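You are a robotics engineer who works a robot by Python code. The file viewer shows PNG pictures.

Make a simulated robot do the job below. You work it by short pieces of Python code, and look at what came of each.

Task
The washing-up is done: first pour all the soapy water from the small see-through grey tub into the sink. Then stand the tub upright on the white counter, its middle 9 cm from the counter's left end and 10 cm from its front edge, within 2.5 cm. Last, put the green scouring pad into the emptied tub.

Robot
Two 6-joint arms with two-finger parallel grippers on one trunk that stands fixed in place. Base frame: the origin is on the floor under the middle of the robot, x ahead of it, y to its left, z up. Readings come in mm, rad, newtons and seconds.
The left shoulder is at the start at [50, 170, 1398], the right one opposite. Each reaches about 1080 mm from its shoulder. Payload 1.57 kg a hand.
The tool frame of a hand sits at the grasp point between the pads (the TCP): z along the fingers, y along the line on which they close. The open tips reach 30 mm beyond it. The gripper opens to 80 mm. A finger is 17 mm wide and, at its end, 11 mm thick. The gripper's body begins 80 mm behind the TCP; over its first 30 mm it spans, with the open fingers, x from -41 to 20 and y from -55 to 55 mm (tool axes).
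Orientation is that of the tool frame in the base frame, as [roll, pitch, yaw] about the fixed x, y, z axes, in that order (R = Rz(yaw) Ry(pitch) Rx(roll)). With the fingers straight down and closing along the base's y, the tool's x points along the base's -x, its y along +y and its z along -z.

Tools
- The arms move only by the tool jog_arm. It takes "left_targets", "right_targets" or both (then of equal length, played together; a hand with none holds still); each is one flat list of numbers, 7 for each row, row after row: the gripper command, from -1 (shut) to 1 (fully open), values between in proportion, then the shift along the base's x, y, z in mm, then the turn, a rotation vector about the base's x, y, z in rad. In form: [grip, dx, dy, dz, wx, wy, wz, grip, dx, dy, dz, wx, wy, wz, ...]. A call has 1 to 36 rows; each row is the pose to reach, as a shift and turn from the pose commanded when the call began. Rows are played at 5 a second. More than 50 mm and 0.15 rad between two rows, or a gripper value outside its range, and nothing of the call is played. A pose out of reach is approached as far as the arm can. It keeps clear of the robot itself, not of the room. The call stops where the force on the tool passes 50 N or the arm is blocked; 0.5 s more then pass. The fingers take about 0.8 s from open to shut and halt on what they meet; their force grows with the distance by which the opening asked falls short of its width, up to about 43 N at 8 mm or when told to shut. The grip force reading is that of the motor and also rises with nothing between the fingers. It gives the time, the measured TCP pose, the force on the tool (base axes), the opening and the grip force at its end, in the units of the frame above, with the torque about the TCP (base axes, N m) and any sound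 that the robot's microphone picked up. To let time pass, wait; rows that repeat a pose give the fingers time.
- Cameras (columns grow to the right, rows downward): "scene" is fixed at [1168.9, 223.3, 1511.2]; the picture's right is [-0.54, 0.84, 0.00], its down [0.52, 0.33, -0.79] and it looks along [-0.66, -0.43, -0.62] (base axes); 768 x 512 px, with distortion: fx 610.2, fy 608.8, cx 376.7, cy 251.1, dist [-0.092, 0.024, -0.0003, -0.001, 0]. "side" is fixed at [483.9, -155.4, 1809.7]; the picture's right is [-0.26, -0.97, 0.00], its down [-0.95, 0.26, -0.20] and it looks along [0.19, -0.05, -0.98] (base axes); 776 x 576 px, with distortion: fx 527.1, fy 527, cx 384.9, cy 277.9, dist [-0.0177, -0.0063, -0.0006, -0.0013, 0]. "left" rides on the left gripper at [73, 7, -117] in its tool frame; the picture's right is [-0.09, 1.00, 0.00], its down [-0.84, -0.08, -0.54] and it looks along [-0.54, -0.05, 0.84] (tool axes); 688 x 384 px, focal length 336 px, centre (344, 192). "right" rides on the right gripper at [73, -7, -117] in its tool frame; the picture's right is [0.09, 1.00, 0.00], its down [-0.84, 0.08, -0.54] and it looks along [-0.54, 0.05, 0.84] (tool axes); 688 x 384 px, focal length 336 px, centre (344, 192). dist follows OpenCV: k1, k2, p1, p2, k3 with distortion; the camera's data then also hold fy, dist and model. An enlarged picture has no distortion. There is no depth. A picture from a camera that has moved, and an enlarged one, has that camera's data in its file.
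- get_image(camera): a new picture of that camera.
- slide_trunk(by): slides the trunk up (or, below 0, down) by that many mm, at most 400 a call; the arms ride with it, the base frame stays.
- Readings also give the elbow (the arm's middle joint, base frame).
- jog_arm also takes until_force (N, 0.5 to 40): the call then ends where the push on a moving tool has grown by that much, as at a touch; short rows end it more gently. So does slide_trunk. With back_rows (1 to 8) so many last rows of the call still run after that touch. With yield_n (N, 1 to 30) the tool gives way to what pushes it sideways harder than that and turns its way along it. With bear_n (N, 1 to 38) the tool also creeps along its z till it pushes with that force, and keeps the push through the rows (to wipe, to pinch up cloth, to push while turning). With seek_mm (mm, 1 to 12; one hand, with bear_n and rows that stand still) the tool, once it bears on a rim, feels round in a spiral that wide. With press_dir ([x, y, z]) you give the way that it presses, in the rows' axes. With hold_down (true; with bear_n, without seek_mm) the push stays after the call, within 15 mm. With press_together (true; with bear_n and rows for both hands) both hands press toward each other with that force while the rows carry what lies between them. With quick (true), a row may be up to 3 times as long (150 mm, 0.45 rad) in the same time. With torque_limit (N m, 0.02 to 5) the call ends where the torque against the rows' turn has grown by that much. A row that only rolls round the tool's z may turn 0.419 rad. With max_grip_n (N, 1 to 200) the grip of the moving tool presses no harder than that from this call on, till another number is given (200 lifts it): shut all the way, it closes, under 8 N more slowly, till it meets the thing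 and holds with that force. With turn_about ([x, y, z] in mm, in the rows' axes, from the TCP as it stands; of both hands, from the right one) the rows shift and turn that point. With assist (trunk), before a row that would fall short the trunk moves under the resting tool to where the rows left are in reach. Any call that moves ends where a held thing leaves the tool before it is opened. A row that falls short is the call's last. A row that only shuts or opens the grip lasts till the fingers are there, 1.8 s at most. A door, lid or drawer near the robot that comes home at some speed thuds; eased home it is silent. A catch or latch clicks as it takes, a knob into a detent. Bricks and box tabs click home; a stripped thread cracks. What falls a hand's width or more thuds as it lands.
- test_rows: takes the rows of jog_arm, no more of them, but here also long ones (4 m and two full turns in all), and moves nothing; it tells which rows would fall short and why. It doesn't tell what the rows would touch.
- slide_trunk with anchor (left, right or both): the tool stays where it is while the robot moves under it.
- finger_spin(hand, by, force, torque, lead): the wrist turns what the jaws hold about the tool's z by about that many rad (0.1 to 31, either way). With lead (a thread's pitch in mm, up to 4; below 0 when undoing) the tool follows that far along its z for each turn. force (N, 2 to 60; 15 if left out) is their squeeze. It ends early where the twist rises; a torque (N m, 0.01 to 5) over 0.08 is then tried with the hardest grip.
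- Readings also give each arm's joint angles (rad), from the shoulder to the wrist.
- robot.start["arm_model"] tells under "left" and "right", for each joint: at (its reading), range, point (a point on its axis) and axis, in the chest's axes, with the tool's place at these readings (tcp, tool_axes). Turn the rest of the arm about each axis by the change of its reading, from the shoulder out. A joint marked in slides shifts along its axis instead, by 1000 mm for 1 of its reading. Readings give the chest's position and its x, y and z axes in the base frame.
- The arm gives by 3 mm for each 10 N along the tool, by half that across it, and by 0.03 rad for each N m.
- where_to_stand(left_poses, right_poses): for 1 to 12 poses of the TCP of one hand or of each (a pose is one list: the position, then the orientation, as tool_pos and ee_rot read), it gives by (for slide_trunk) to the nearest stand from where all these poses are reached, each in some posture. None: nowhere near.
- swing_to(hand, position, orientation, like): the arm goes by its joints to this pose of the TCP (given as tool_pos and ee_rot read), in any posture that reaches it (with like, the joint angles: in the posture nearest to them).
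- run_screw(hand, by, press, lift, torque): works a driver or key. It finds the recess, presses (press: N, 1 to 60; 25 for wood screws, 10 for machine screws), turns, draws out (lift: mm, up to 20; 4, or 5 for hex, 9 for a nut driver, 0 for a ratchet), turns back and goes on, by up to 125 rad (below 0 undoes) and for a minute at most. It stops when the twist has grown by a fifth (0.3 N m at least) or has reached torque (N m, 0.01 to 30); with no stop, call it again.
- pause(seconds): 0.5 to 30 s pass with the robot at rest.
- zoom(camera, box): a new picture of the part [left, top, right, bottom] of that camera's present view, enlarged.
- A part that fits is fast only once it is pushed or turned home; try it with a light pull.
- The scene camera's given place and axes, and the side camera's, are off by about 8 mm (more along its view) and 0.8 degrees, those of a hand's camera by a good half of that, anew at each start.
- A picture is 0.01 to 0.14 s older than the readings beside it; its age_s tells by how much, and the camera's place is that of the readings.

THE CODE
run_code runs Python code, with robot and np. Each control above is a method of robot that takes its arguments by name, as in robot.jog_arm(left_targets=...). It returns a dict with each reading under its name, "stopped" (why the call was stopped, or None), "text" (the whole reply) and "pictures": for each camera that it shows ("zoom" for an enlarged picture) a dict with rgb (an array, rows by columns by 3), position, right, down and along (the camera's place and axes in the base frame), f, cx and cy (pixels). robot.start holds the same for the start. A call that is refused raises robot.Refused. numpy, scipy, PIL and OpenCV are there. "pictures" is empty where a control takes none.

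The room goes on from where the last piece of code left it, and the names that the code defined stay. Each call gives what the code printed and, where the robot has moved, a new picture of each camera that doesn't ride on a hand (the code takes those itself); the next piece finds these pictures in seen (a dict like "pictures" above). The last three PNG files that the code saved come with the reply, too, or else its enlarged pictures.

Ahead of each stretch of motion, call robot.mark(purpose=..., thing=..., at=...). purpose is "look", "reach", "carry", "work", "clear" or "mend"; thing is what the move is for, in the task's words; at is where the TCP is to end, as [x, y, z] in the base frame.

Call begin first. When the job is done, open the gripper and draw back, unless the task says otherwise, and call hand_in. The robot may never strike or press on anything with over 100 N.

Request:
begin()

```text
The code runs in /workdir/runs/start0.
time: 0.0
left_tool_pos: [793.5, 169.4, 1175.8]
left_ee_rot: [-3.14, -0.002, 3.14]
left_wrist_force: [0.3, -0.8, 0.2]
left_moment: [0.04, 0.01, 0.01]
left_gripper_width: 80.0
left_finger_force: 0.0
left_joint angles: [0.0, 0.0, 0.147, 0.195, 0.0, -1.571, 0.0]
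left_elbow: [693.1, 169.7, 1396.9]
right_tool_pos: [644.0, -444.0, 1176.3]
right_ee_rot: [3.14, -0.001, 3.141]
right_wrist_force: [0.8, 0.4, 0.2]
right_moment: [0.01, -0.02, -0.03]
right_gripper_width: 80.0
right_finger_force: 0.0
right_joint angles: [0.431, 0.0, 0.112, 0.14, 0.0, -1.571, -0.431]
right_elbow: [552.7, -402.5, 1399.8]
trunk travel left (down, up): [-903.0, 67.0]
chest position: [2.7, -0.4, 1396.3]
chest axes: [[1.0, 0.0002, -0.0016], [-0.0002, 1.0, 0.0004], [0.0016, -0.0004, 1.0]]
at 0 s; pictures: scene, side
```

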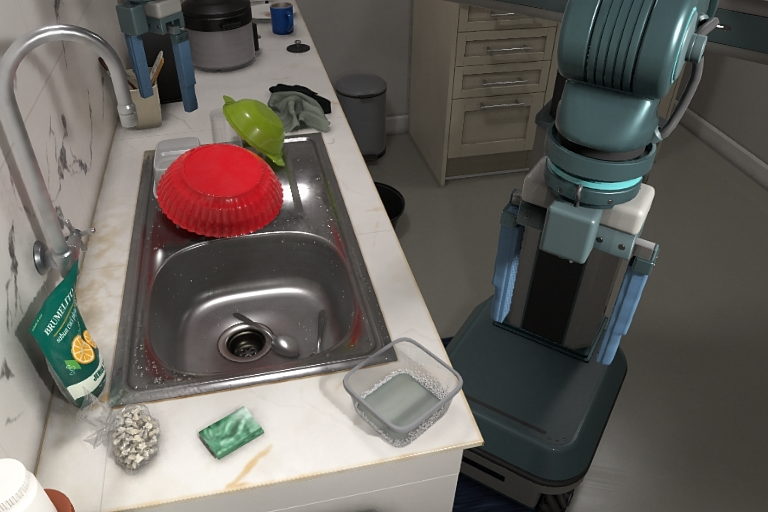

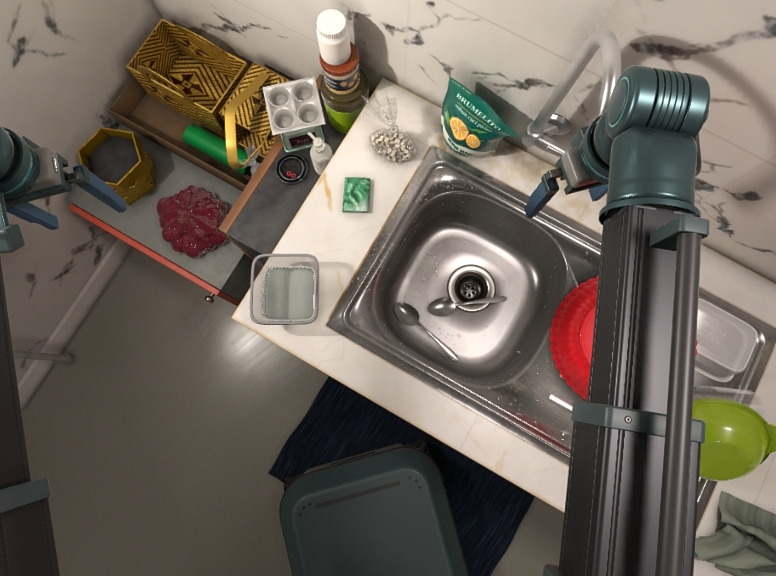

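```python
import json
s=robot.start
for k,v in s.items():
    if k=='pictures':
        for c,p in v.items():
            print(c,{a:(b if a!='rgb' else b.shape) for a,b in p.items()})
    elif k!='text': print(k,v)
z1=robot.zoom(camera='scene',box=[320,320,500,460])
z2=robot.zoom(camera='side',box=[220,230,360,350])
z3=robot.zoom(camera='side',box=[300,130,440,250])
print(z1['text'])
print({a:(b if a!='rgb' else b.shape) for a,b in z1['pictures']['zoom'].items()})
```

```text
stopped None
time 0.0
left_tool_pos [793.5, 169.4, 1175.8]
left_ee_rot [-3.14, -0.002, 3.14]
left_wrist_force [0.3, -0.8, 0.2]
left_moment [0.04, 0.01, 0.01]
left_gripper_width 80.0
left_finger_force 0.0
left_joint angles [0.0, 0.0, 0.147, 0.195, 0.0, -1.571, 0.0]
left_elbow [693.1, 169.7, 1396.9]
right_tool_pos [644.0, -444.0, 1176.3]
right_ee_rot [3.14, -0.001, 3.141]
right_wrist_force [0.8, 0.4, 0.2]
right_moment [0.01, -0.02, -0.03]
right_gripper_width 80.0
right_finger_force 0.0
right_joint angles [0.431, 0.0, 0.112, 0.14, 0.0, -1.571, -0.431]
right_elbow [552.7, -402.5, 1399.8]
trunk travel left (down, up) [-903.0, 67.0]
chest position [2.7, -0.4, 1396.3]
chest axes [[1.0, 0.0002, -0.0016], [-0.0002, 1.0, 0.0004], [0.0016, -0.0004, 1.0]]
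scene {'position': array([1168.9,  223.3, 1511.2]), 'right': array([-0.5418,  0.8405,  0.    ]), 'down': array([ 0.5196,  0.3349, -0.786 ]), 'along': array([-0.6607, -0.4259, -0.6182]), 'f': 610.2, 'cx': 376.7, 'cy': 251.1, 'fy': 608.8, 'dist': array([-0.092 ,  0.024 , -0.0003, -0.001 ,  0.    ]), 'model': 'radial', 'age_s': 0.042, 'rgb': (512, 768, 3)}
right {'position': array([ 569.9, -448.9, 1292.5]), 'right': array([-9.240e-02,  9.957e-01, -3.000e-04]), 'down': array([0.838 , 0.078 , 0.5402]), 'along': array([ 0.5379,  0.0497, -0.8415]), 'f': 336.3, 'cx': 344.0, 'cy': 192.0, 'age_s': 0.044, 'rgb': (384, 688, 3)}
left {'position': array([ 722.1,  177. , 1293. ]), 'right': array([0.0916, 0.9958, 0.0011]), 'down': array([ 0.8376, -0.0776,  0.5408]), 'along': array([ 0.5387, -0.0486, -0.8411]), 'f': 336.3, 'cx': 344.0, 'cy': 192.0, 'age_s': 0.03, 'rgb': (384, 688, 3)}
side {'position': array([ 483.9, -155.4, 1809.7]), 'right': array([-0.2605, -0.9655,  0.    ]), 'down': array([-0.946 ,  0.2553, -0.1996]), 'along': array([ 0.1927, -0.052 , -0.9799]), 'f': 527.1, 'cx': 384.9, 'cy': 277.9, 'fy': 527.0, 'dist': array([-0.0177, -0.0063, -0.0006, -0.0013,  0.    ]), 'model': 'radial', 'age_s': 0.023, 'rgb': (576, 776, 3)}
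arm_model {'left': {'at': [0.0, 0.0, 0.14626, 0.19565, 0.0, -1.57027, 0.0], 'range': [[-1.8675, 1.8675], [0.0, 0.0], [0.0, 0.24435], [0.0, 0.24435], [-2.86234, 2.86234], [-2.00713, 2.00713], [-3.00197, 3.00197]], 'point': [[48.0, 170.5, -109.3], [47.8, 170.6, 0.7], [474.0, 170.6, 1.4], [689.6, 170.6, 1.7], [689.6, 170.6, 1.7], [789.6, 170.6, 1.9], [789.8, 170.6, -63.1]], 'axis': [[-0.0016, 0.0004, 1.0], [0.0, 0.0, 0.0], [1.0, 0.0, 0.0016], [1.0, 0.0, 0.0016], [-1.0, 0.0, -0.0016], [0.0, -1.0, 0.0003], [-0.0021, 0.0003, 1.0]], 'slides': [False, False, True, True, False, False, False], 'tcp': [790.1, 170.5, -218.1], 'tool_axes': [[-1.0, 0.0, -0.0021], [0.0, 1.0, -0.0003], [0.0021, -0.0003, -1.0]]}, 'right': {'at': [0.43145, 0.00017, 0.1117, 0.13945, 0.00017, -1.57027, -0.43162], 'range': [[-1.8675, 1.8675], [0.0, 0.0], [0.0, 0.24435], [0.0, 0.24435], [-2.86234, 2.86234], [-2.00713, 2.00713], [-3.00197, 3.00197]], 'point': [[48.0, -169.5, -109.1], [47.8, -169.4, 0.9], [403.6, -333.2, 1.5], [548.4, -399.8, 1.7], [548.4, -399.8, 1.7], [639.2, -441.6, 1.9], [639.3, -441.7, -63.1]], 'axis': [[0.0016, -0.0004, -1.0], [0.0, 0.0, 0.0], [0.9084, -0.4181, 0.0016], [0.9084, -0.4181, 0.0016], [0.9084, -0.4181, 0.0016], [-0.4181, -0.9084, -0.0004], [0.0021, -0.0005, -1.0]], 'slides': [False, False, True, True, False, False, False], 'tcp': [639.7, -441.7, -218.1], 'tool_axes': [[-1.0, -0.0001, -0.0021], [-0.0001, 1.0, -0.0005], [0.0021, -0.0005, -1.0]]}}
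3.57 times; it has an f, cx and cy of its own
{'position': array([1168.9,  223.3, 1511.2]), 'right': array([-0.5418,  0.8405,  0.    ]), 'down': array([ 0.5196,  0.3349, -0.786 ]), 'along': array([-0.6607, -0.4259, -0.6182]), 'f': 2178.3, 'cx': 262.5, 'cy': -247.0, 'age_s': 0.042, 'rgb': (512, 768, 3)}
at 0 s; pictures: 002_zoom.png, 003_zoom.png, 004_zoom.png
```

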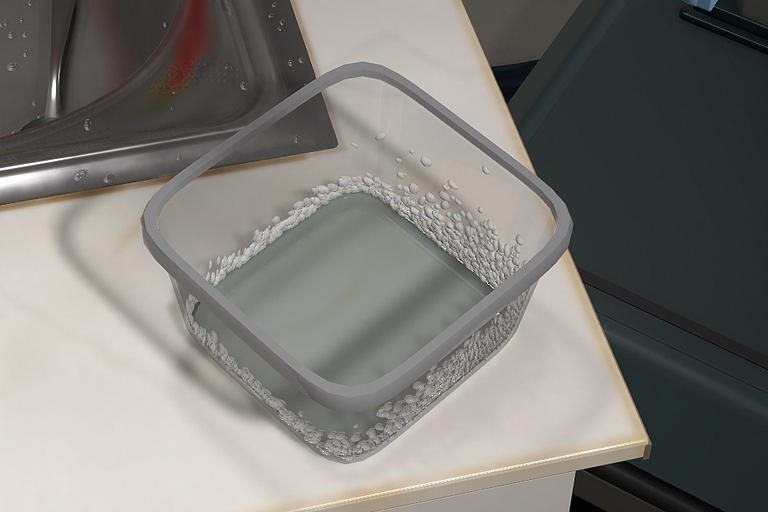

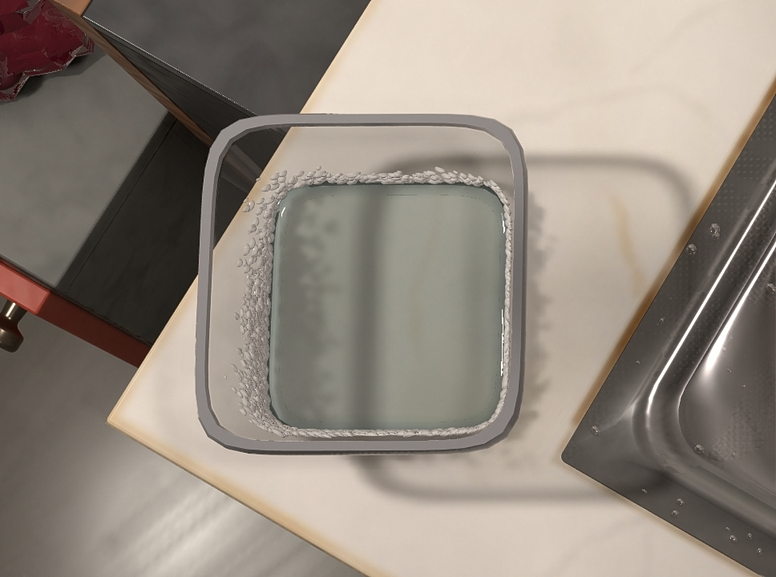

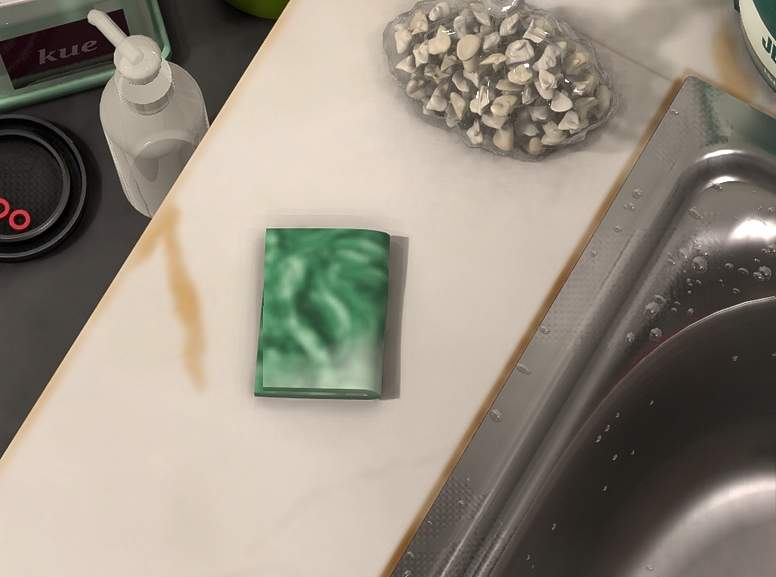

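```python
import cv2
from PIL import Image
from scipy.spatial.transform import Rotation as Rot
np.set_printoptions(precision=3,suppress=True)
def ray(p,uv):
    fx=p['f']; fy=p.get('fy',fx)
    if 'dist' in p and p['dist'] is not None:
        K=np.array([[fx,0,p['cx']],[0,fy,p['cy']],[0,0,1]])
        x,y=cv2.undistortPoints(np.array([[uv]],float),K,np.array(p['dist'],float))[0,0]
    else:
        x=(uv[0]-p['cx'])/fx; y=(uv[1]-p['cy'])/fy
    d=x*np.array(p['right'])+y*np.array(p['down'])+np.array(p['along'])
    return np.array(p['position'],float),d/np.linalg.norm(d)
def onz(p,uv,z):
    o,d=ray(p,uv); return o+d*(z-o[2])/d[2]
def tri(*obs):
    A=np.zeros((3,3));b=np.zeros(3);rs=[ray(p,uv) for p,uv in obs]
    for o,d in rs:
        M=np.eye(3)-np.outer(d,d);A+=M;b+=M@o
    X=np.linalg.solve(A,b)
    return X,[round(float(np.linalg.norm(np.cross(X-o,d))),1) for o,d in rs]
def proj(p,X):
    X=np.atleast_2d(X)-np.array(p['position'])
    x=X@np.array(p['right'])/(X@np.array(p['along']));y=X@np.array(p['down'])/(X@np.array(p['along']))
    if 'dist' in p:
        k1,k2,p1,p2,k3=p['dist'];r2=x*x+y*y;g=1+k1*r2+k2*r2**2+k3*r2**3
        x,y=x*g+2*p1*x*y+p2*(r2+2*x*x),y*g+p1*(r2+2*y*y)+2*p2*x*y
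    return np.stack([p['f']*x+p['cx'],p.get('fy',p['f'])*y+p['cy']],1)
def save(p,name,scale=1):
    im=Image.fromarray(p['rgb'] if isinstance(p,dict) else p)
    if scale!=1: im=im.resize((int(im.width*scale),int(im.height*scale)),Image.LANCZOS)
    im.save(name)
S0=robot.start['pictures']
Z1=z1['pictures']['zoom'];Z2=z2['pictures']['zoom'];Z3=z3['pictures']['zoom']
print('counter corner',tri((Z1,(651,441)),(Z2,(107,421))))
print('sink corner FL',tri((Z1,(339,149)),(Z2,(562,459))))
print('sink corner BL',tri((S0['scene'],(110,407)),(Z3,(688,76))))
print('drain',tri((S0['scene'],(246,344)),(S0['side'],(471,290))))
save(S0['left'],'l.png',1.5);save(S0['right'],'r.png',1.5)
```

```text
counter corner (array([684.635,  89.723, 808.055]), [5.3, 5.3])
sink corner FL (array([623.916, -81.819, 806.592]), [6.3, 6.3])
sink corner BL (array([ 925.681, -378.73 ,  809.079]), [5.6, 5.6])
drain (array([ 637.722, -398.903,  671.835]), [9.2, 9.2])
at 0 s; pictures: l.png, r.png
```

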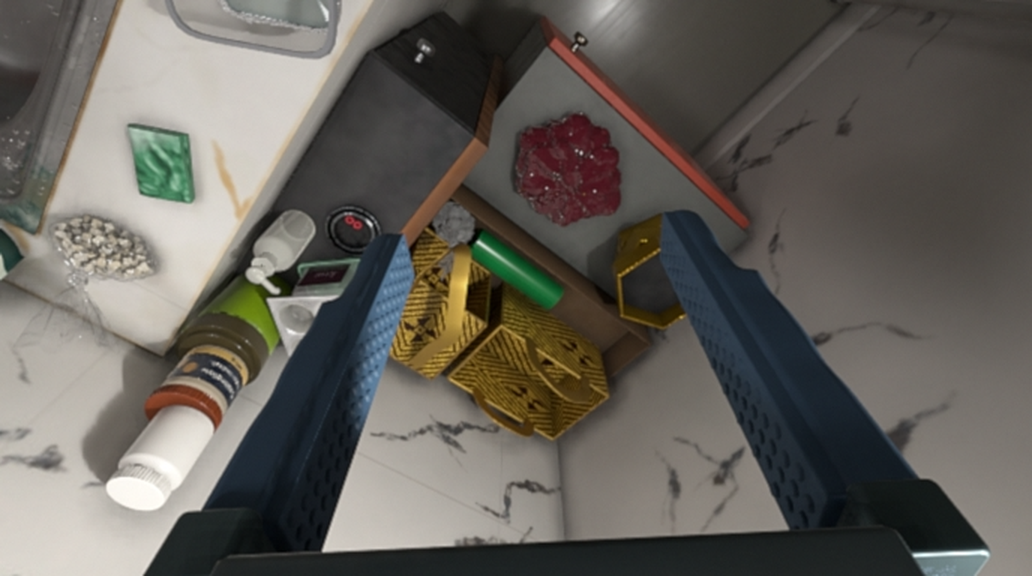

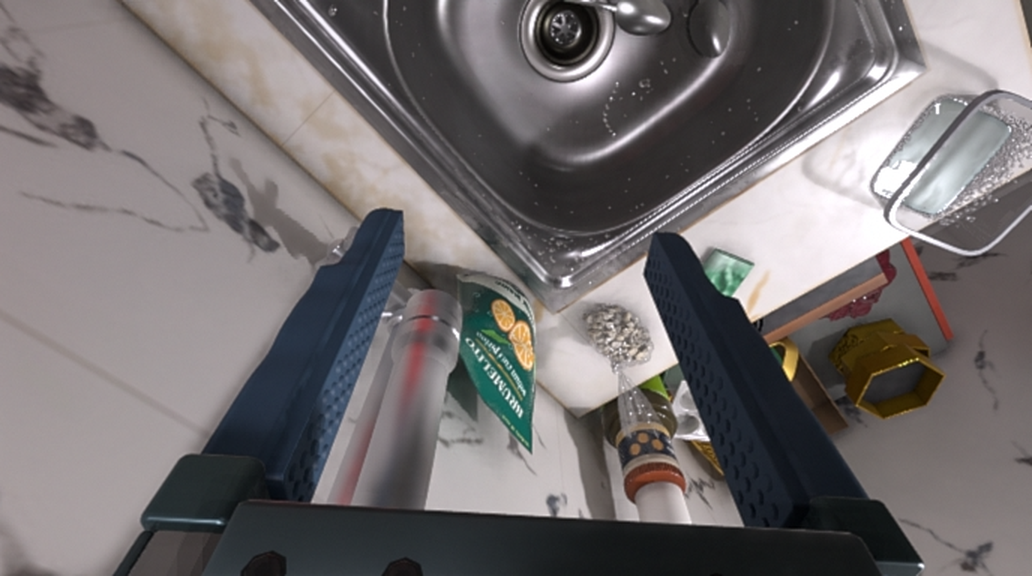

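```python
def zm(cam,box):
    return robot.zoom(camera=cam,box=box)['pictures']['zoom']
Z4=zm('right',[560,20,688,190])
Z5=zm('left',[70,0,250,145])
Z6=zm('scene',[90,380,280,500])
```

```text
at 0 s; pictures: 005_zoom.png, 006_zoom.png, 007_zoom.png
```

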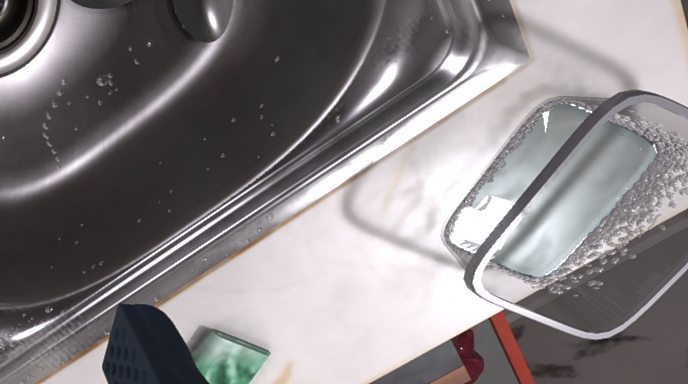

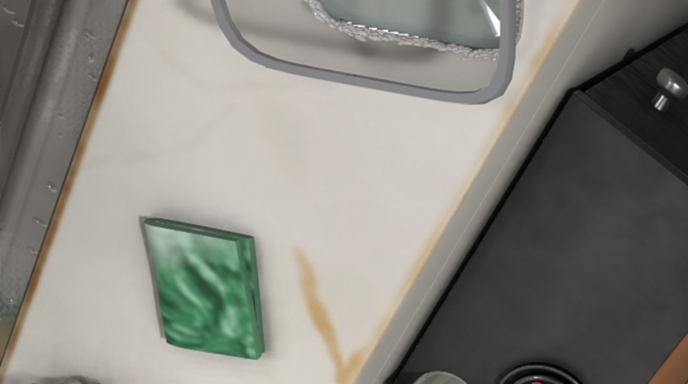

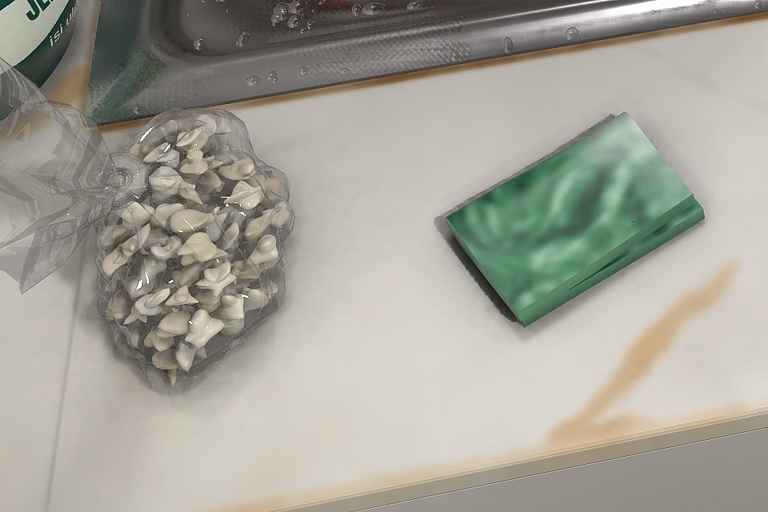

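```python
Z7=zm('scene',[20,0,230,140])
Z8=zm('side',[490,20,690,230])
Z9=zm('scene',[470,220,680,380])
```

```text
at 0 s; pictures: 008_zoom.png, 009_zoom.png, 010_zoom.png
```

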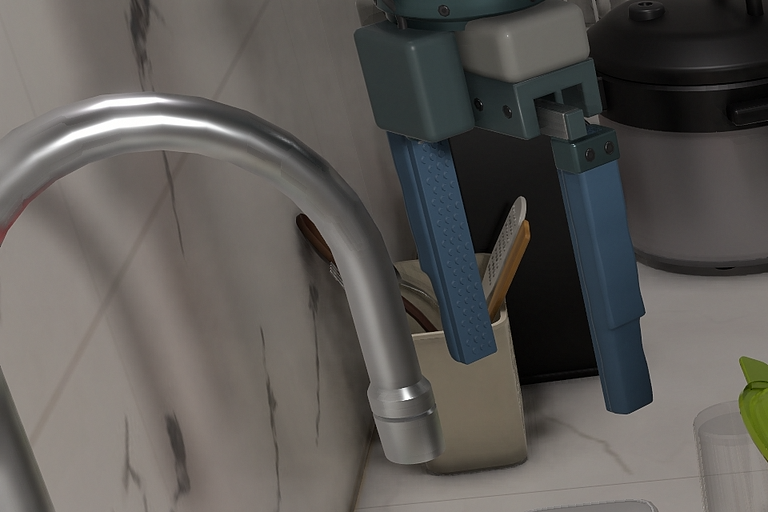

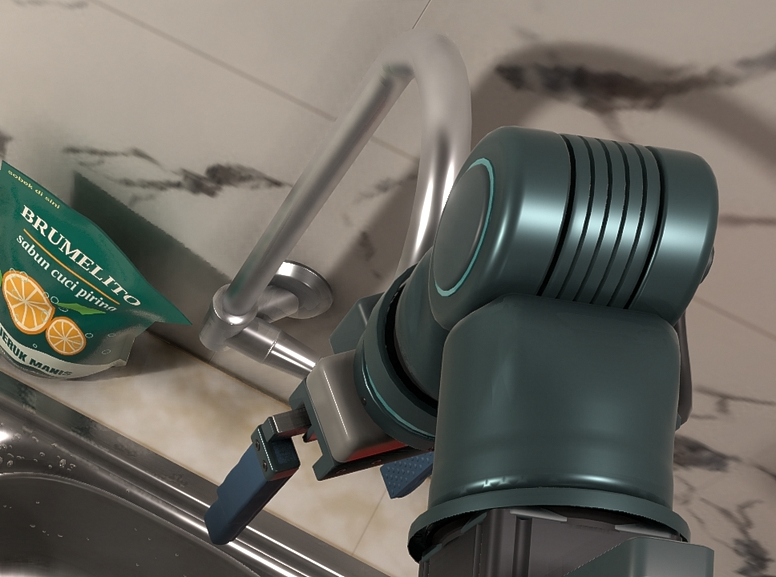

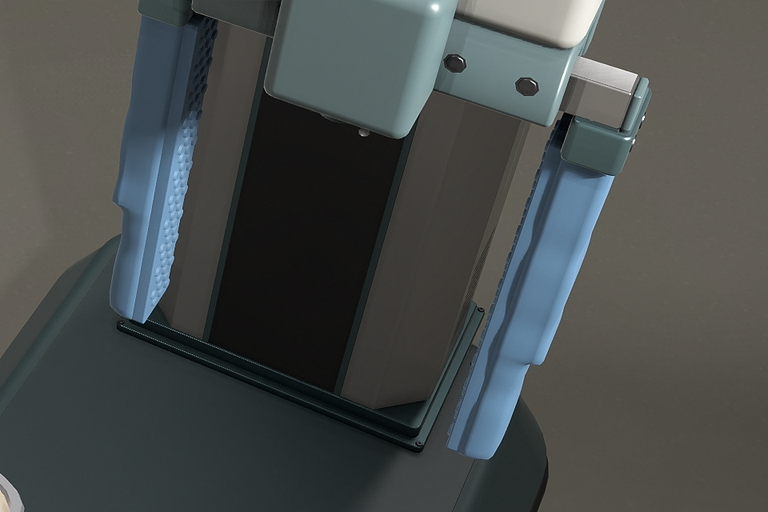

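```python
from scipy.optimize import least_squares
cams=['scene','side','left','right']
def corr(p,c,par):
    # correction about the camera's own axes
    q=dict(p);R=np.stack([p['right'],p['down'],p['along']],1).astype(float)
    d=par[c];R2=R@Rot.from_rotvec(d[3:]).as_matrix()
    q['position']=np.array(p['position'])+R@d[:3];q['right'],q['down'],q['along']=R2.T
    return q
sc,sd,lf,rt=S0['scene'],S0['side'],S0['left'],S0['right']
obs={
'cFL':[(Z1,'scene',(651,441),3),(Z2,'side',(107,421),3)],
'sFL':[(Z1,'scene',(339,149),3),(Z2,'side',(561,460),3),(Z4,'right',(530,61),2)],
'sBL':[(Z3,'side',(688,75),3),(rt,'right',(560/1.5,312/1.5),1.5),(lf,'left',(36/1.5,233/1.5),1.5)],
'pTL':[(Z3,'side',(266,228),3),(Z6,'scene',(514,311),4),(Z5,'left',(248,357),4)],
'pTR':[(Z3,'side',(390,233),4),(Z6,'scene',(447,216),4),(Z5,'left',(167,343),4)],
'pBR':[(Z3,'side',(381,390),4),(Z6,'scene',(625,112),4),(Z5,'left',(146,222),4),(Z4,'right',(212,330),4)],
'pBL':[(Z3,'side',(263,387),3),(Z6,'scene',(694,194),3),(Z5,'left',(238,238),3),(Z4,'right',(270,353),3)],
'cBL':[(sd,'side',(383,79),1.5),(lf,'left',(163/1.5,356/1.5),1.5),(rt,'right',(578/1.5,417/1.5),1.5)],
'drain':[(sc,'scene',(246,345),2),(sd,'side',(471,291),2),(rt,'right',(563/1.5,28/1.5),2)],
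'vein':[(Z3,'side',(201,388),8),(Z6,'scene',(735,265),8),(Z5,'left',(299,250),6)],
}
known=[((793.5,169.4-45,1146),Z9,'scene',(130,317),6),((793.5,169.4+45,1146),Z9,'scene',(470,455),6),
((644,-489,1146.3),Z7,'scene',(474,357),5),((644,-399,1146.3),Z7,'scene',(630,406),5),
((644,-399,1146.3),Z8,'side',(219,533),6),((644,-489,1146.3),Z8,'side',(396,490),8),
((793.5,169.4-45,1146),sd,'side',(122,207),2),((793.5,169.4+45,1146),sd,'side',(55,224),2),
((793.5,169.4-45,1146),lf,'left',(392/1.5,236/1.5),3),((793.5,169.4+45,1146),lf,'left',(680/1.5,213/1.5),3),
((644,-489,1146.3),rt,'right',(386/1.5,210/1.5),3),((644,-399,1146.3),rt,'right',(668/1.5,234/1.5),3)]
for X,p,c,uv,s_ in known: print(c,proj(p,X)[0],uv)
known=known[:8]
names=list(obs)
X0=np.array([tri(*[(o[0],o[2]) for o in obs[n]])[0] for n in names])
def unpack(x): return {c:x[6*i:6*i+6] for i,c in enumerate(cams)},x[24:].reshape(-1,3)
def res(x):
    par,X=unpack(x);r=[]
    for n,P in zip(names,X):
        for p,c,uv,s_ in obs[n]: r+=list((proj(corr(p,c,par),P)[0]-uv)/s_)
    for P,p,c,uv,s_ in known: r+=list((proj(corr(p,c,par),np.array(P))[0]-uv)/s_)
    for c in cams:
        k=1 if c in('scene','side') else .55
        r+=list(par[c][:3]/(np.array([5,5,8])*k))+list(par[c][3:]/(0.009*k))
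    D=dict(zip(names,X))
    r+=[(D['cFL'][2]-D['cBL'][2])/1,(D['sFL'][2]-D['cFL'][2]-2)/1.5,(D['sBL'][2]-D['sFL'][2])/1,(D['vein'][2]-D['cFL'][2])/1]
    return np.array(r)
sol=least_squares(res,np.r_[np.zeros(24),X0.ravel()],x_scale='jac')
par,XP=unpack(sol.x);P=dict(zip(names,XP))
print(par);print(sol.cost)
for n in names: print(n,P[n])
print(np.round(sol.fun,1))
```

```text
scene [195.828 315.263] (130, 317)
scene [531.646 452.3  ] (470, 455)
scene [523.262 361.525] (474, 357)
scene [676.642 411.875] (630, 406)
side [224.396 539.855] (219, 533)
side [399.224 494.041] (396, 490)
side [119.851 210.649] (122, 207)
side [ 52.835 227.752] (55, 224)
left [250.05  160.116] (261.3333333333333, 157.33333333333334)
left [435.523 144.593] (453.3333333333333, 142.0)
right [246.323 150.176] (257.3333333333333, 140.0)
right [431.209 165.584] (445.3333333333333, 156.0)
{'scene': array([ 9.341, -1.504, -0.578, -0.003,  0.011, -0.003]), 'side': array([ 1.872, -0.496, -3.577, -0.008, -0.004, -0.001]), 'left': array([-2.615, -0.377, -4.095,  0.003, -0.005, -0.001]), 'right': array([-1.548,  1.14 , -5.66 , -0.002, -0.   , -0.001])}
16.966792751598074
cFL [675.482 101.251 802.89 ]
sFL [614.807 -71.057 804.243]
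sBL [ 915.664 -369.887  804.445]
pTL [ 892.382 -180.677  814.923]
pTR [ 877.956 -228.669  811.806]
pBR [ 811.694 -207.54   810.57 ]
pBL [ 825.249 -161.318  812.708]
cBL [1092.131 -313.649  802.831]
drain [ 624.927 -391.978  659.305]
vein [ 835.542 -136.074  802.941]
[-0.6  0.4 -0.2  0.6 -0.2 -0.7 -0.6 -0.9  0.2 -0.6 -0.5  0.8 -1.6  0.4
  0.2  0.5  0.8 -0.5  0.6 -0.5  1.4  0.5 -0.4 -0.1 -0.3  0.1 -0.3 -0.6
 -0.3  0.6 -0.5  0.4 -0.5 -0.3  0.3  0.5  0.1  0.4  0.4  0.5 -0.8  0.4
 -0.2  0.6  0.3 -0.8 -0.1 -0.7  0.5  0.2  0.4  0.2  0.6 -0.4  0.2  0.
 -0.1 -0.  -0.   0.3 -0.3 -0.3  1.3 -0.2 -0.4 -0.4  0.3 -0.4 -0.2  0.1
  1.  -0.4  0.5 -0.7  0.  -0.   0.3 -0.   1.9 -0.3 -0.1 -0.3  1.3 -0.3
  0.4 -0.1 -0.4 -0.9 -0.4 -0.1 -1.  -0.1 -0.9  0.5 -1.1 -0.3 -0.6  0.4
 -1.3 -0.4 -0.1 -0.1  0.1 -0.4  0.2  0.1]
at 0 s; pictures: none, as the robot has not moved
```

```python
C=lambda p,c:corr(p,c,par)
z1c,z2c,z4c,z5c=C(Z1,'scene'),C(Z2,'side'),C(Z4,'right'),C(Z5,'left')
scc,sdc,lfc,rtc=C(sc,'scene'),C(sd,'side'),C(lf,'left'),C(rt,'right')
def sdf(xy,c,yaw,a,b,r):
    R=np.array([[np.cos(yaw),np.sin(yaw)],[-np.sin(yaw),np.cos(yaw)]])
    q=np.abs((xy-c)@R.T)-np.array([a-r,b-r])
    return np.linalg.norm(np.maximum(q,0),axis=-1)+np.minimum(q.max(-1),0)-r
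def rr(c,yaw,a,b,r,z,n=8):
    pts=[]
    for k,(sx,sy) in enumerate([(1,1),(-1,1),(-1,-1),(1,-1)]):
        for t in np.linspace(0,np.pi/2,n):
            pts.append([sx*(a-r)+r*np.cos(t+k*np.pi/2),sy*(b-r)+r*np.sin(t+k*np.pi/2)])
    pts=np.array(pts);R=np.array([[np.cos(yaw),-np.sin(yaw)],[np.sin(yaw),np.cos(yaw)]])
    return np.c_[pts@R.T+c,np.full(len(pts),z)]
# inner top edge of the rim
rim=[(z2c,[(300,125),(400,125),(460,126),(513,200),(511,300),(507,390),(440,441),(340,440),(260,439),(208,380),(211,280),(215,190),(226,146),(502,143),(492,428),(220,425)]),
(z1c,[(200,295),(250,335),(300,371),(440,335),(500,285),(540,250),(160,222),(555,222),(350,386)]),
(z5c,[(300,65),(400,82),(460,92),(502,30),(232,20)])]
def f(x):
    r=[]
    for p,l in rim:
        for uv in l: r.append(sdf(onz(p,uv,x[6])[:2],x[:2],x[2],x[3],x[4],x[5]))
    return r
s2=least_squares(f,[690,0,-.26,55,55,18,880]);print(s2.x,np.round(s2.fun,1))
tx=s2.x
def draw(p,curves,name,scale=1):
    im=p['rgb'].copy()
    if scale!=1: im=cv2.resize(im,None,fx=scale,fy=scale,interpolation=cv2.INTER_CUBIC)
    for cv_,col in curves:
        uv=(proj(p,cv_)+.5)*scale-.5
        cv2.polylines(im,[np.int32(np.round(uv*16))],True,col,1,cv2.LINE_AA,4)
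    Image.fromarray(im).save(name)
cur=[(rr(tx[:2],tx[2],tx[3],tx[4],tx[5],tx[6]),(255,0,0)),(rr(tx[:2],tx[2],tx[3]+4,tx[4]+4,tx[5]+4,tx[6]),(255,255,0)),(rr(tx[:2],tx[2],tx[3]-6,tx[4]-6,tx[5]-3,803),(0,0,255))]
draw(z1c,cur,'a.png');draw(z2c,cur,'b.png');draw(z4c,cur,'c.png')
z7c,z8c=C(Z7,'scene'),C(Z8,'side')
print('spout',tri((z7c,(412,452)),(rtc,(432/1.5,305/1.5))))
print('tap base',tri((scc,(66,262)),(z8c,(232,312))))
print('tap top',tri((z7c,(150,122)),(z8c,(440,75))))
```

```text
[691.61  -19.718  -0.245  61.426  56.794  22.356 865.542] [-0.2 -0.9 -1.6  0.5  0.  -0.8  0.3 -0.8 -1.5  0.5  0.6  0.1  1.3  0.6
  1.5  1.   3.2  2.  -0.4 -1.2 -1.1 -1.5 -0.4  0.7 -2.7 -0.7 -0.4  0.3
  2.4 -0.7]
spout (array([ 692.427, -475.782, 1124.653]), [1.6, 1.6])
tap base (array([ 831.023, -520.278,  948.162]), [1.5, 1.5])
tap top (array([ 764.212, -484.957, 1282.981]), [12.3, 12.3])
at 0 s; pictures: a.png, b.png, c.png
```

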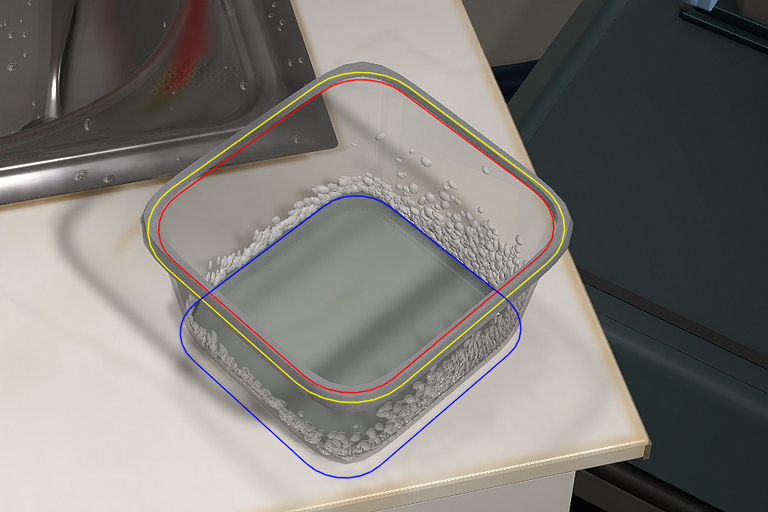

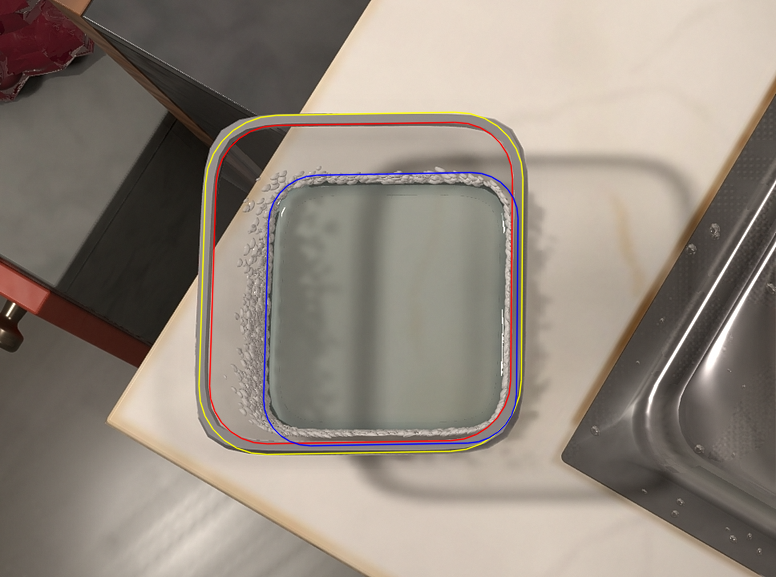

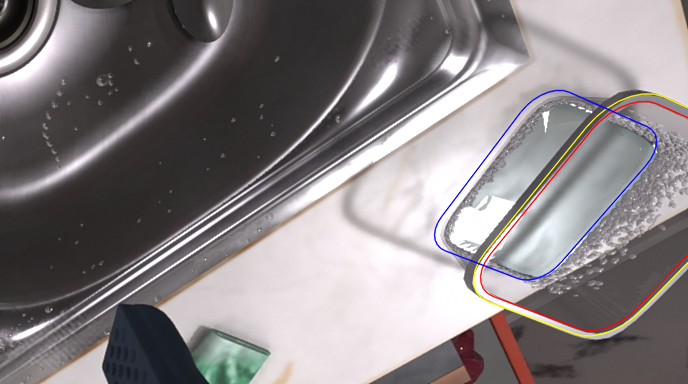

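```python
ZC=803.
c0=P['cFL'][:2]; bdir=(P['cBL']-P['cFL'])[:2];bdir/=np.linalg.norm(bdir); rdir=np.array([bdir[1],-bdir[0]])
print(bdir,rdir,'target',c0+90*rdir+100*bdir,'tub now',(tx[:2]-c0)@rdir,(tx[:2]-c0)@bdir)
def ortho(p,z,name,x0=250,x1=1100,y0=-750,y1=300):
    xs=np.arange(x1,x0,-1.);ys=np.arange(y1,y0,-1.)
    Y,X=np.meshgrid(ys,xs);uv=proj(p,np.c_[X.ravel(),Y.ravel(),np.full(X.size,z)]).astype(np.float32)
    im=cv2.remap(p['rgb'],uv[:,0].reshape(X.shape),uv[:,1].reshape(X.shape),cv2.INTER_CUBIC)
    for x in range(300,x1,100):
        cv2.line(im,(0,x1-x),(im.shape[1],x1-x),(0,255,255),1);cv2.putText(im,str(x),(2,x1-x-3),0,.45,(255,255,0),1)
    for y in range(-700,y1,100):
        cv2.line(im,(y1-y,0),(y1-y,im.shape[0]),(0,255,255),1);cv2.putText(im,str(y),(y1-y+2,12),0,.45,(255,255,0),1)
    Image.fromarray(im).save(name)
ortho(sdc,ZC,'o.png')
print('dark cabinet corner',tri((sdc,(218,230)),(lfc,(487/1.5,145/1.5))))
print('grey top corner',tri((sdc,(70,207)),(lfc,(748/1.5,225/1.5)),(rtc,(950/1.5,340/1.5))))
print('red thing',tri((sdc,(193,220)),(lfc,(568/1.5,168/1.5))))
print('spoon bowl',tri((sdc,(441,306)),(scc,(286,346))))
print('red bowl top',[onz(scc,(222,170),z) for z in (860,880,900)])
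print(robot.test_rows(right_targets=[1,20,150,0,0,0,0, 1,33,368,-310,0,0,-.245])['text'])
print(robot.test_rows(right_targets=[1,0,40,-20,0,0,0, 1,0,80,-40,0,0,0, 1,0,120,-60,0,0,0, 1,0,160,-80,0,0,0, 1,0,200,-100,0,0,0])['text'])
```

```text
[ 0.709 -0.706] [-0.706 -0.709] target [682.836 -33.084] tub now 74.33708523569922 96.78553295974987
dark cabinet corner (array([898.686, 119.914, 685.238]), [0.4, 0.4])
grey top corner (array([1175.178,  572.91 ,  418.347]), [4.6, 0.6, 4.1])
red thing (array([1015.975,  230.78 ,  474.834]), [3.9, 3.9])
spoon bowl (array([ 605.371, -310.529,  688.195]), [0.5, 0.5])
red bowl top [array([ 408.623, -622.079,  860.   ]), array([ 431.751, -595.944,  880.   ]), array([ 454.878, -569.809,  900.   ])]
right hand would fall short: row 2 (row 2: the arm can't take that pose from this posture; short by 381.0 mm and 0.244 rad; no clear posture reaches the last pose from here; with assist the robot looks for a place from which the rows are in reach)
right hand would fall short: row 1, 2, 3, 4, 5 (row 1: the arm can't take that pose from this posture; short by 42.0 mm and 0.0 rad; the last pose is in reach with the trunk moved by -100.0 mm; with assist the robot looks for a place from which the rows are in reach)
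at 0 s; pictures: scene, side, o.png
```

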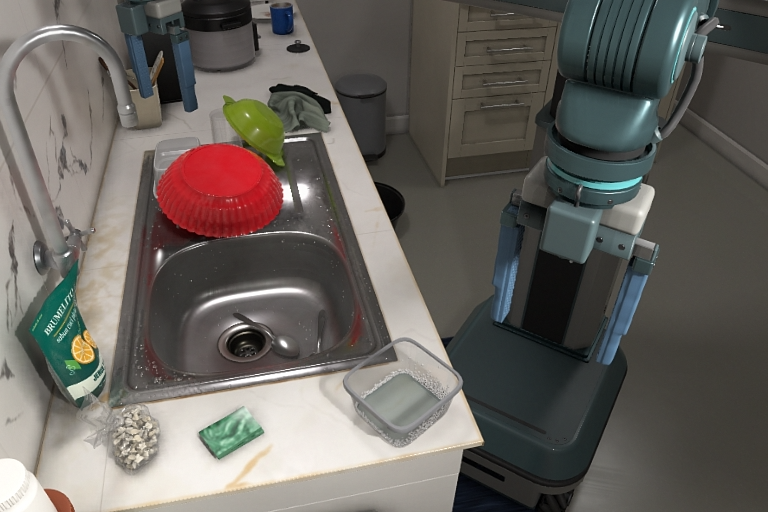

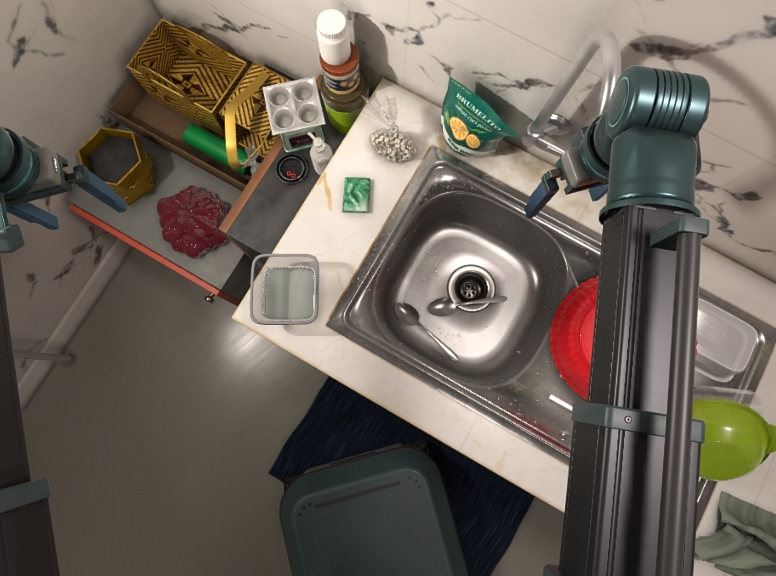

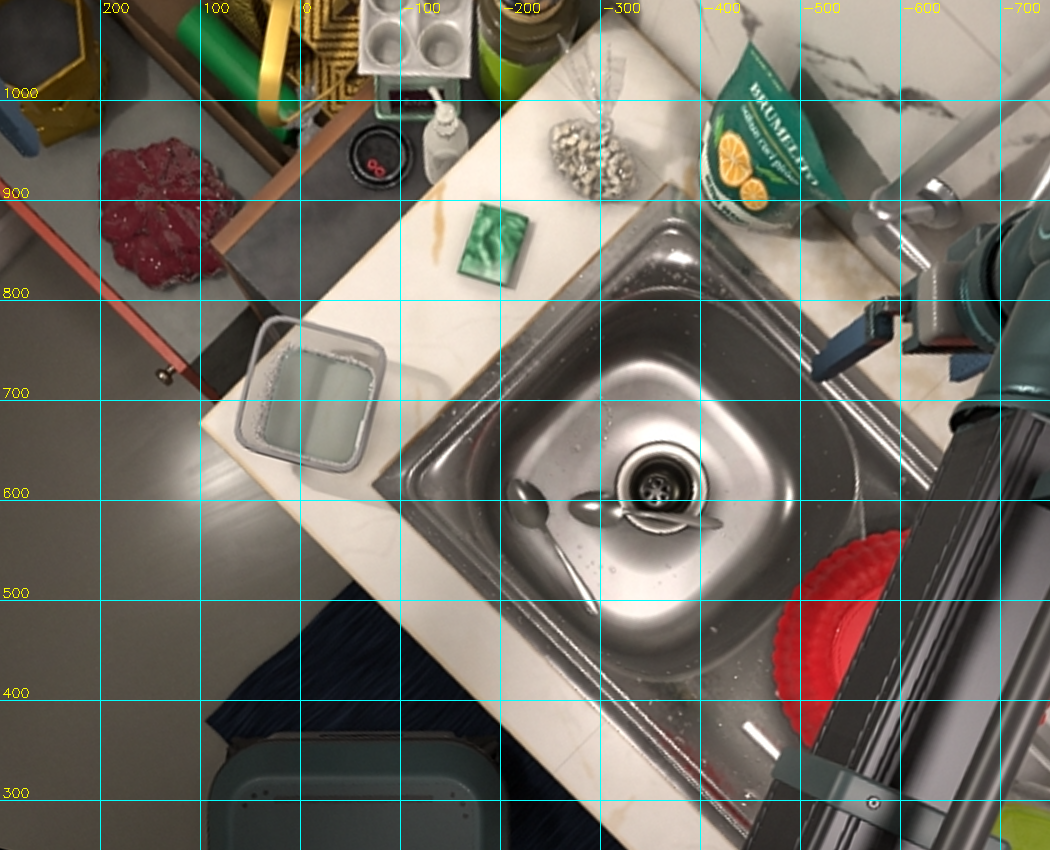

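```python
print(robot.test_rows(right_targets=[1,0,40,-20,0,0,0, 1,0,80,-40,0,0,0, 1,0,120,-60,0,0,0],left_targets=[1,0,0,-20,0,0,0, 1,0,0,-40,0,0,0, 1,0,0,-60,0,0,0])['text'])
for dz in (-1,-2,-4,-8,5,20):
    print(dz,robot.test_rows(right_targets=[1,0,40,dz,0,0,0])['text'])
print(robot.where_to_stand(right_poses=[[677,-76,862,np.pi,0,np.pi-.245]])['text'])
AM=robot.start['arm_model']['right']
def fk(q,chest,axes=None,am=AM):
    if axes is None: axes=np.array(robot.start['chest axes'])
    p=np.array(am['tcp'],float);R=np.array(am['tool_axes'],float).T
    for i in reversed(range(7)):
        d=q[i]-am['at'][i];a=np.array(am['axis'][i],float)
        if np.linalg.norm(a)<.5: continue
        a/=np.linalg.norm(a)
        if am['slides'][i]: p=p+a*d*1000
        else:
            Q=Rot.from_rotvec(a*d).as_matrix();o=np.array(am['point'][i]);p=o+Q@(p-o);R=Q@R
    A=np.array(axes).T
    return np.array(chest)+A@p,A@R
p_,R_=fk(robot.start['right_joint angles'],robot.start['chest position']);print(p_,Rot.from_matrix(R_).as_euler('xyz'))
# foot of the tub and water line
foot=[(z1c,[(190,338),(230,374),(280,418),(330,458),(348,463),(380,447),(440,402),(490,361),(513,338)]),(z4c,[(443,237),(470,188),(505,140),(535,105)])]
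def f2(x):
    return [sdf(onz(p,uv,ZC+2)[:2],tx[:2],tx[2],x[0],x[0]-(tx[3]-tx[4]),x[1]) for p,l in foot for uv in l]
s3=least_squares(f2,[52,15]);print('foot',s3.x,np.round(s3.fun,1))
wat=[(z2c,[(390,184),(503,300),(390,429),(271,310)]),(z1c,[(280,237),(430,234),(240,266),(470,268)])]
def f3(x):
    return [sdf(onz(p,uv,x[1])[:2],tx[:2],tx[2],x[0],x[0]-(tx[3]-tx[4]),14) for p,l in wat for uv in l]
s4=least_squares(f3,[52,815]);print('water',s4.x,np.round(s4.fun,1))
Z10=zm('scene',[340,350,410,420]);Z11=zm('scene',[405,350,475,420])
```

```text
left hand would fall short: row 1, 2, 3 (row 1: the arm can't take that pose from this posture; short by 20.0 mm and 0.0 rad; no clear posture reaches the last pose from here; with assist the robot looks for a place from which the rows are in reach)
right hand would fall short: row 1, 2, 3 (row 1: the arm can't take that pose from this posture; short by 42.0 mm and 0.0 rad; no clear posture reaches the last pose from here; with assist the robot looks for a place from which the rows are in reach)
-1 every row is in reach
-2 every row is in reach
-4 right hand would fall short: row 1 (row 1: the arm can't take that pose from this posture; short by 20.0 mm and 0.0 rad; no clear posture reaches the last pose from here; with assist the robot looks for a place from which the rows are in reach)
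-8 right hand would fall short: row 1 (row 1: the arm can't take that pose from this posture; short by 31.0 mm and 0.0 rad; no clear posture reaches the last pose from here; with assist the robot looks for a place from which the rows are in reach)
5 right hand would fall short: row 1 (row 1: the arm can't take that pose from this posture; short by 31.0 mm and 0.0 rad; no clear posture reaches the last pose from here; with assist the robot looks for a place from which the rows are in reach)
20 right hand would fall short: row 1 (row 1: the arm can't take that pose from this posture; short by 43.0 mm and 0.0 rad; no clear posture reaches the last pose from here; with assist the robot looks for a place from which the rows are in reach)
by: None
[ 642.873 -441.94  1177.   ] [ 3.142 -0.    -3.141]
foot [51.95  17.331] [ 0.5 -1.7 -2.1 -2.  -0.7 -0.9  1.   1.6  2.  -0.3  0.3  1.3  1. ]
water [ 50.558 812.495] [-1.6  0.6  0.   0.5  0.   0.5  0.5 -0.4]
at 0 s; pictures: scene, side, 022_zoom.png, 023_zoom.png
```

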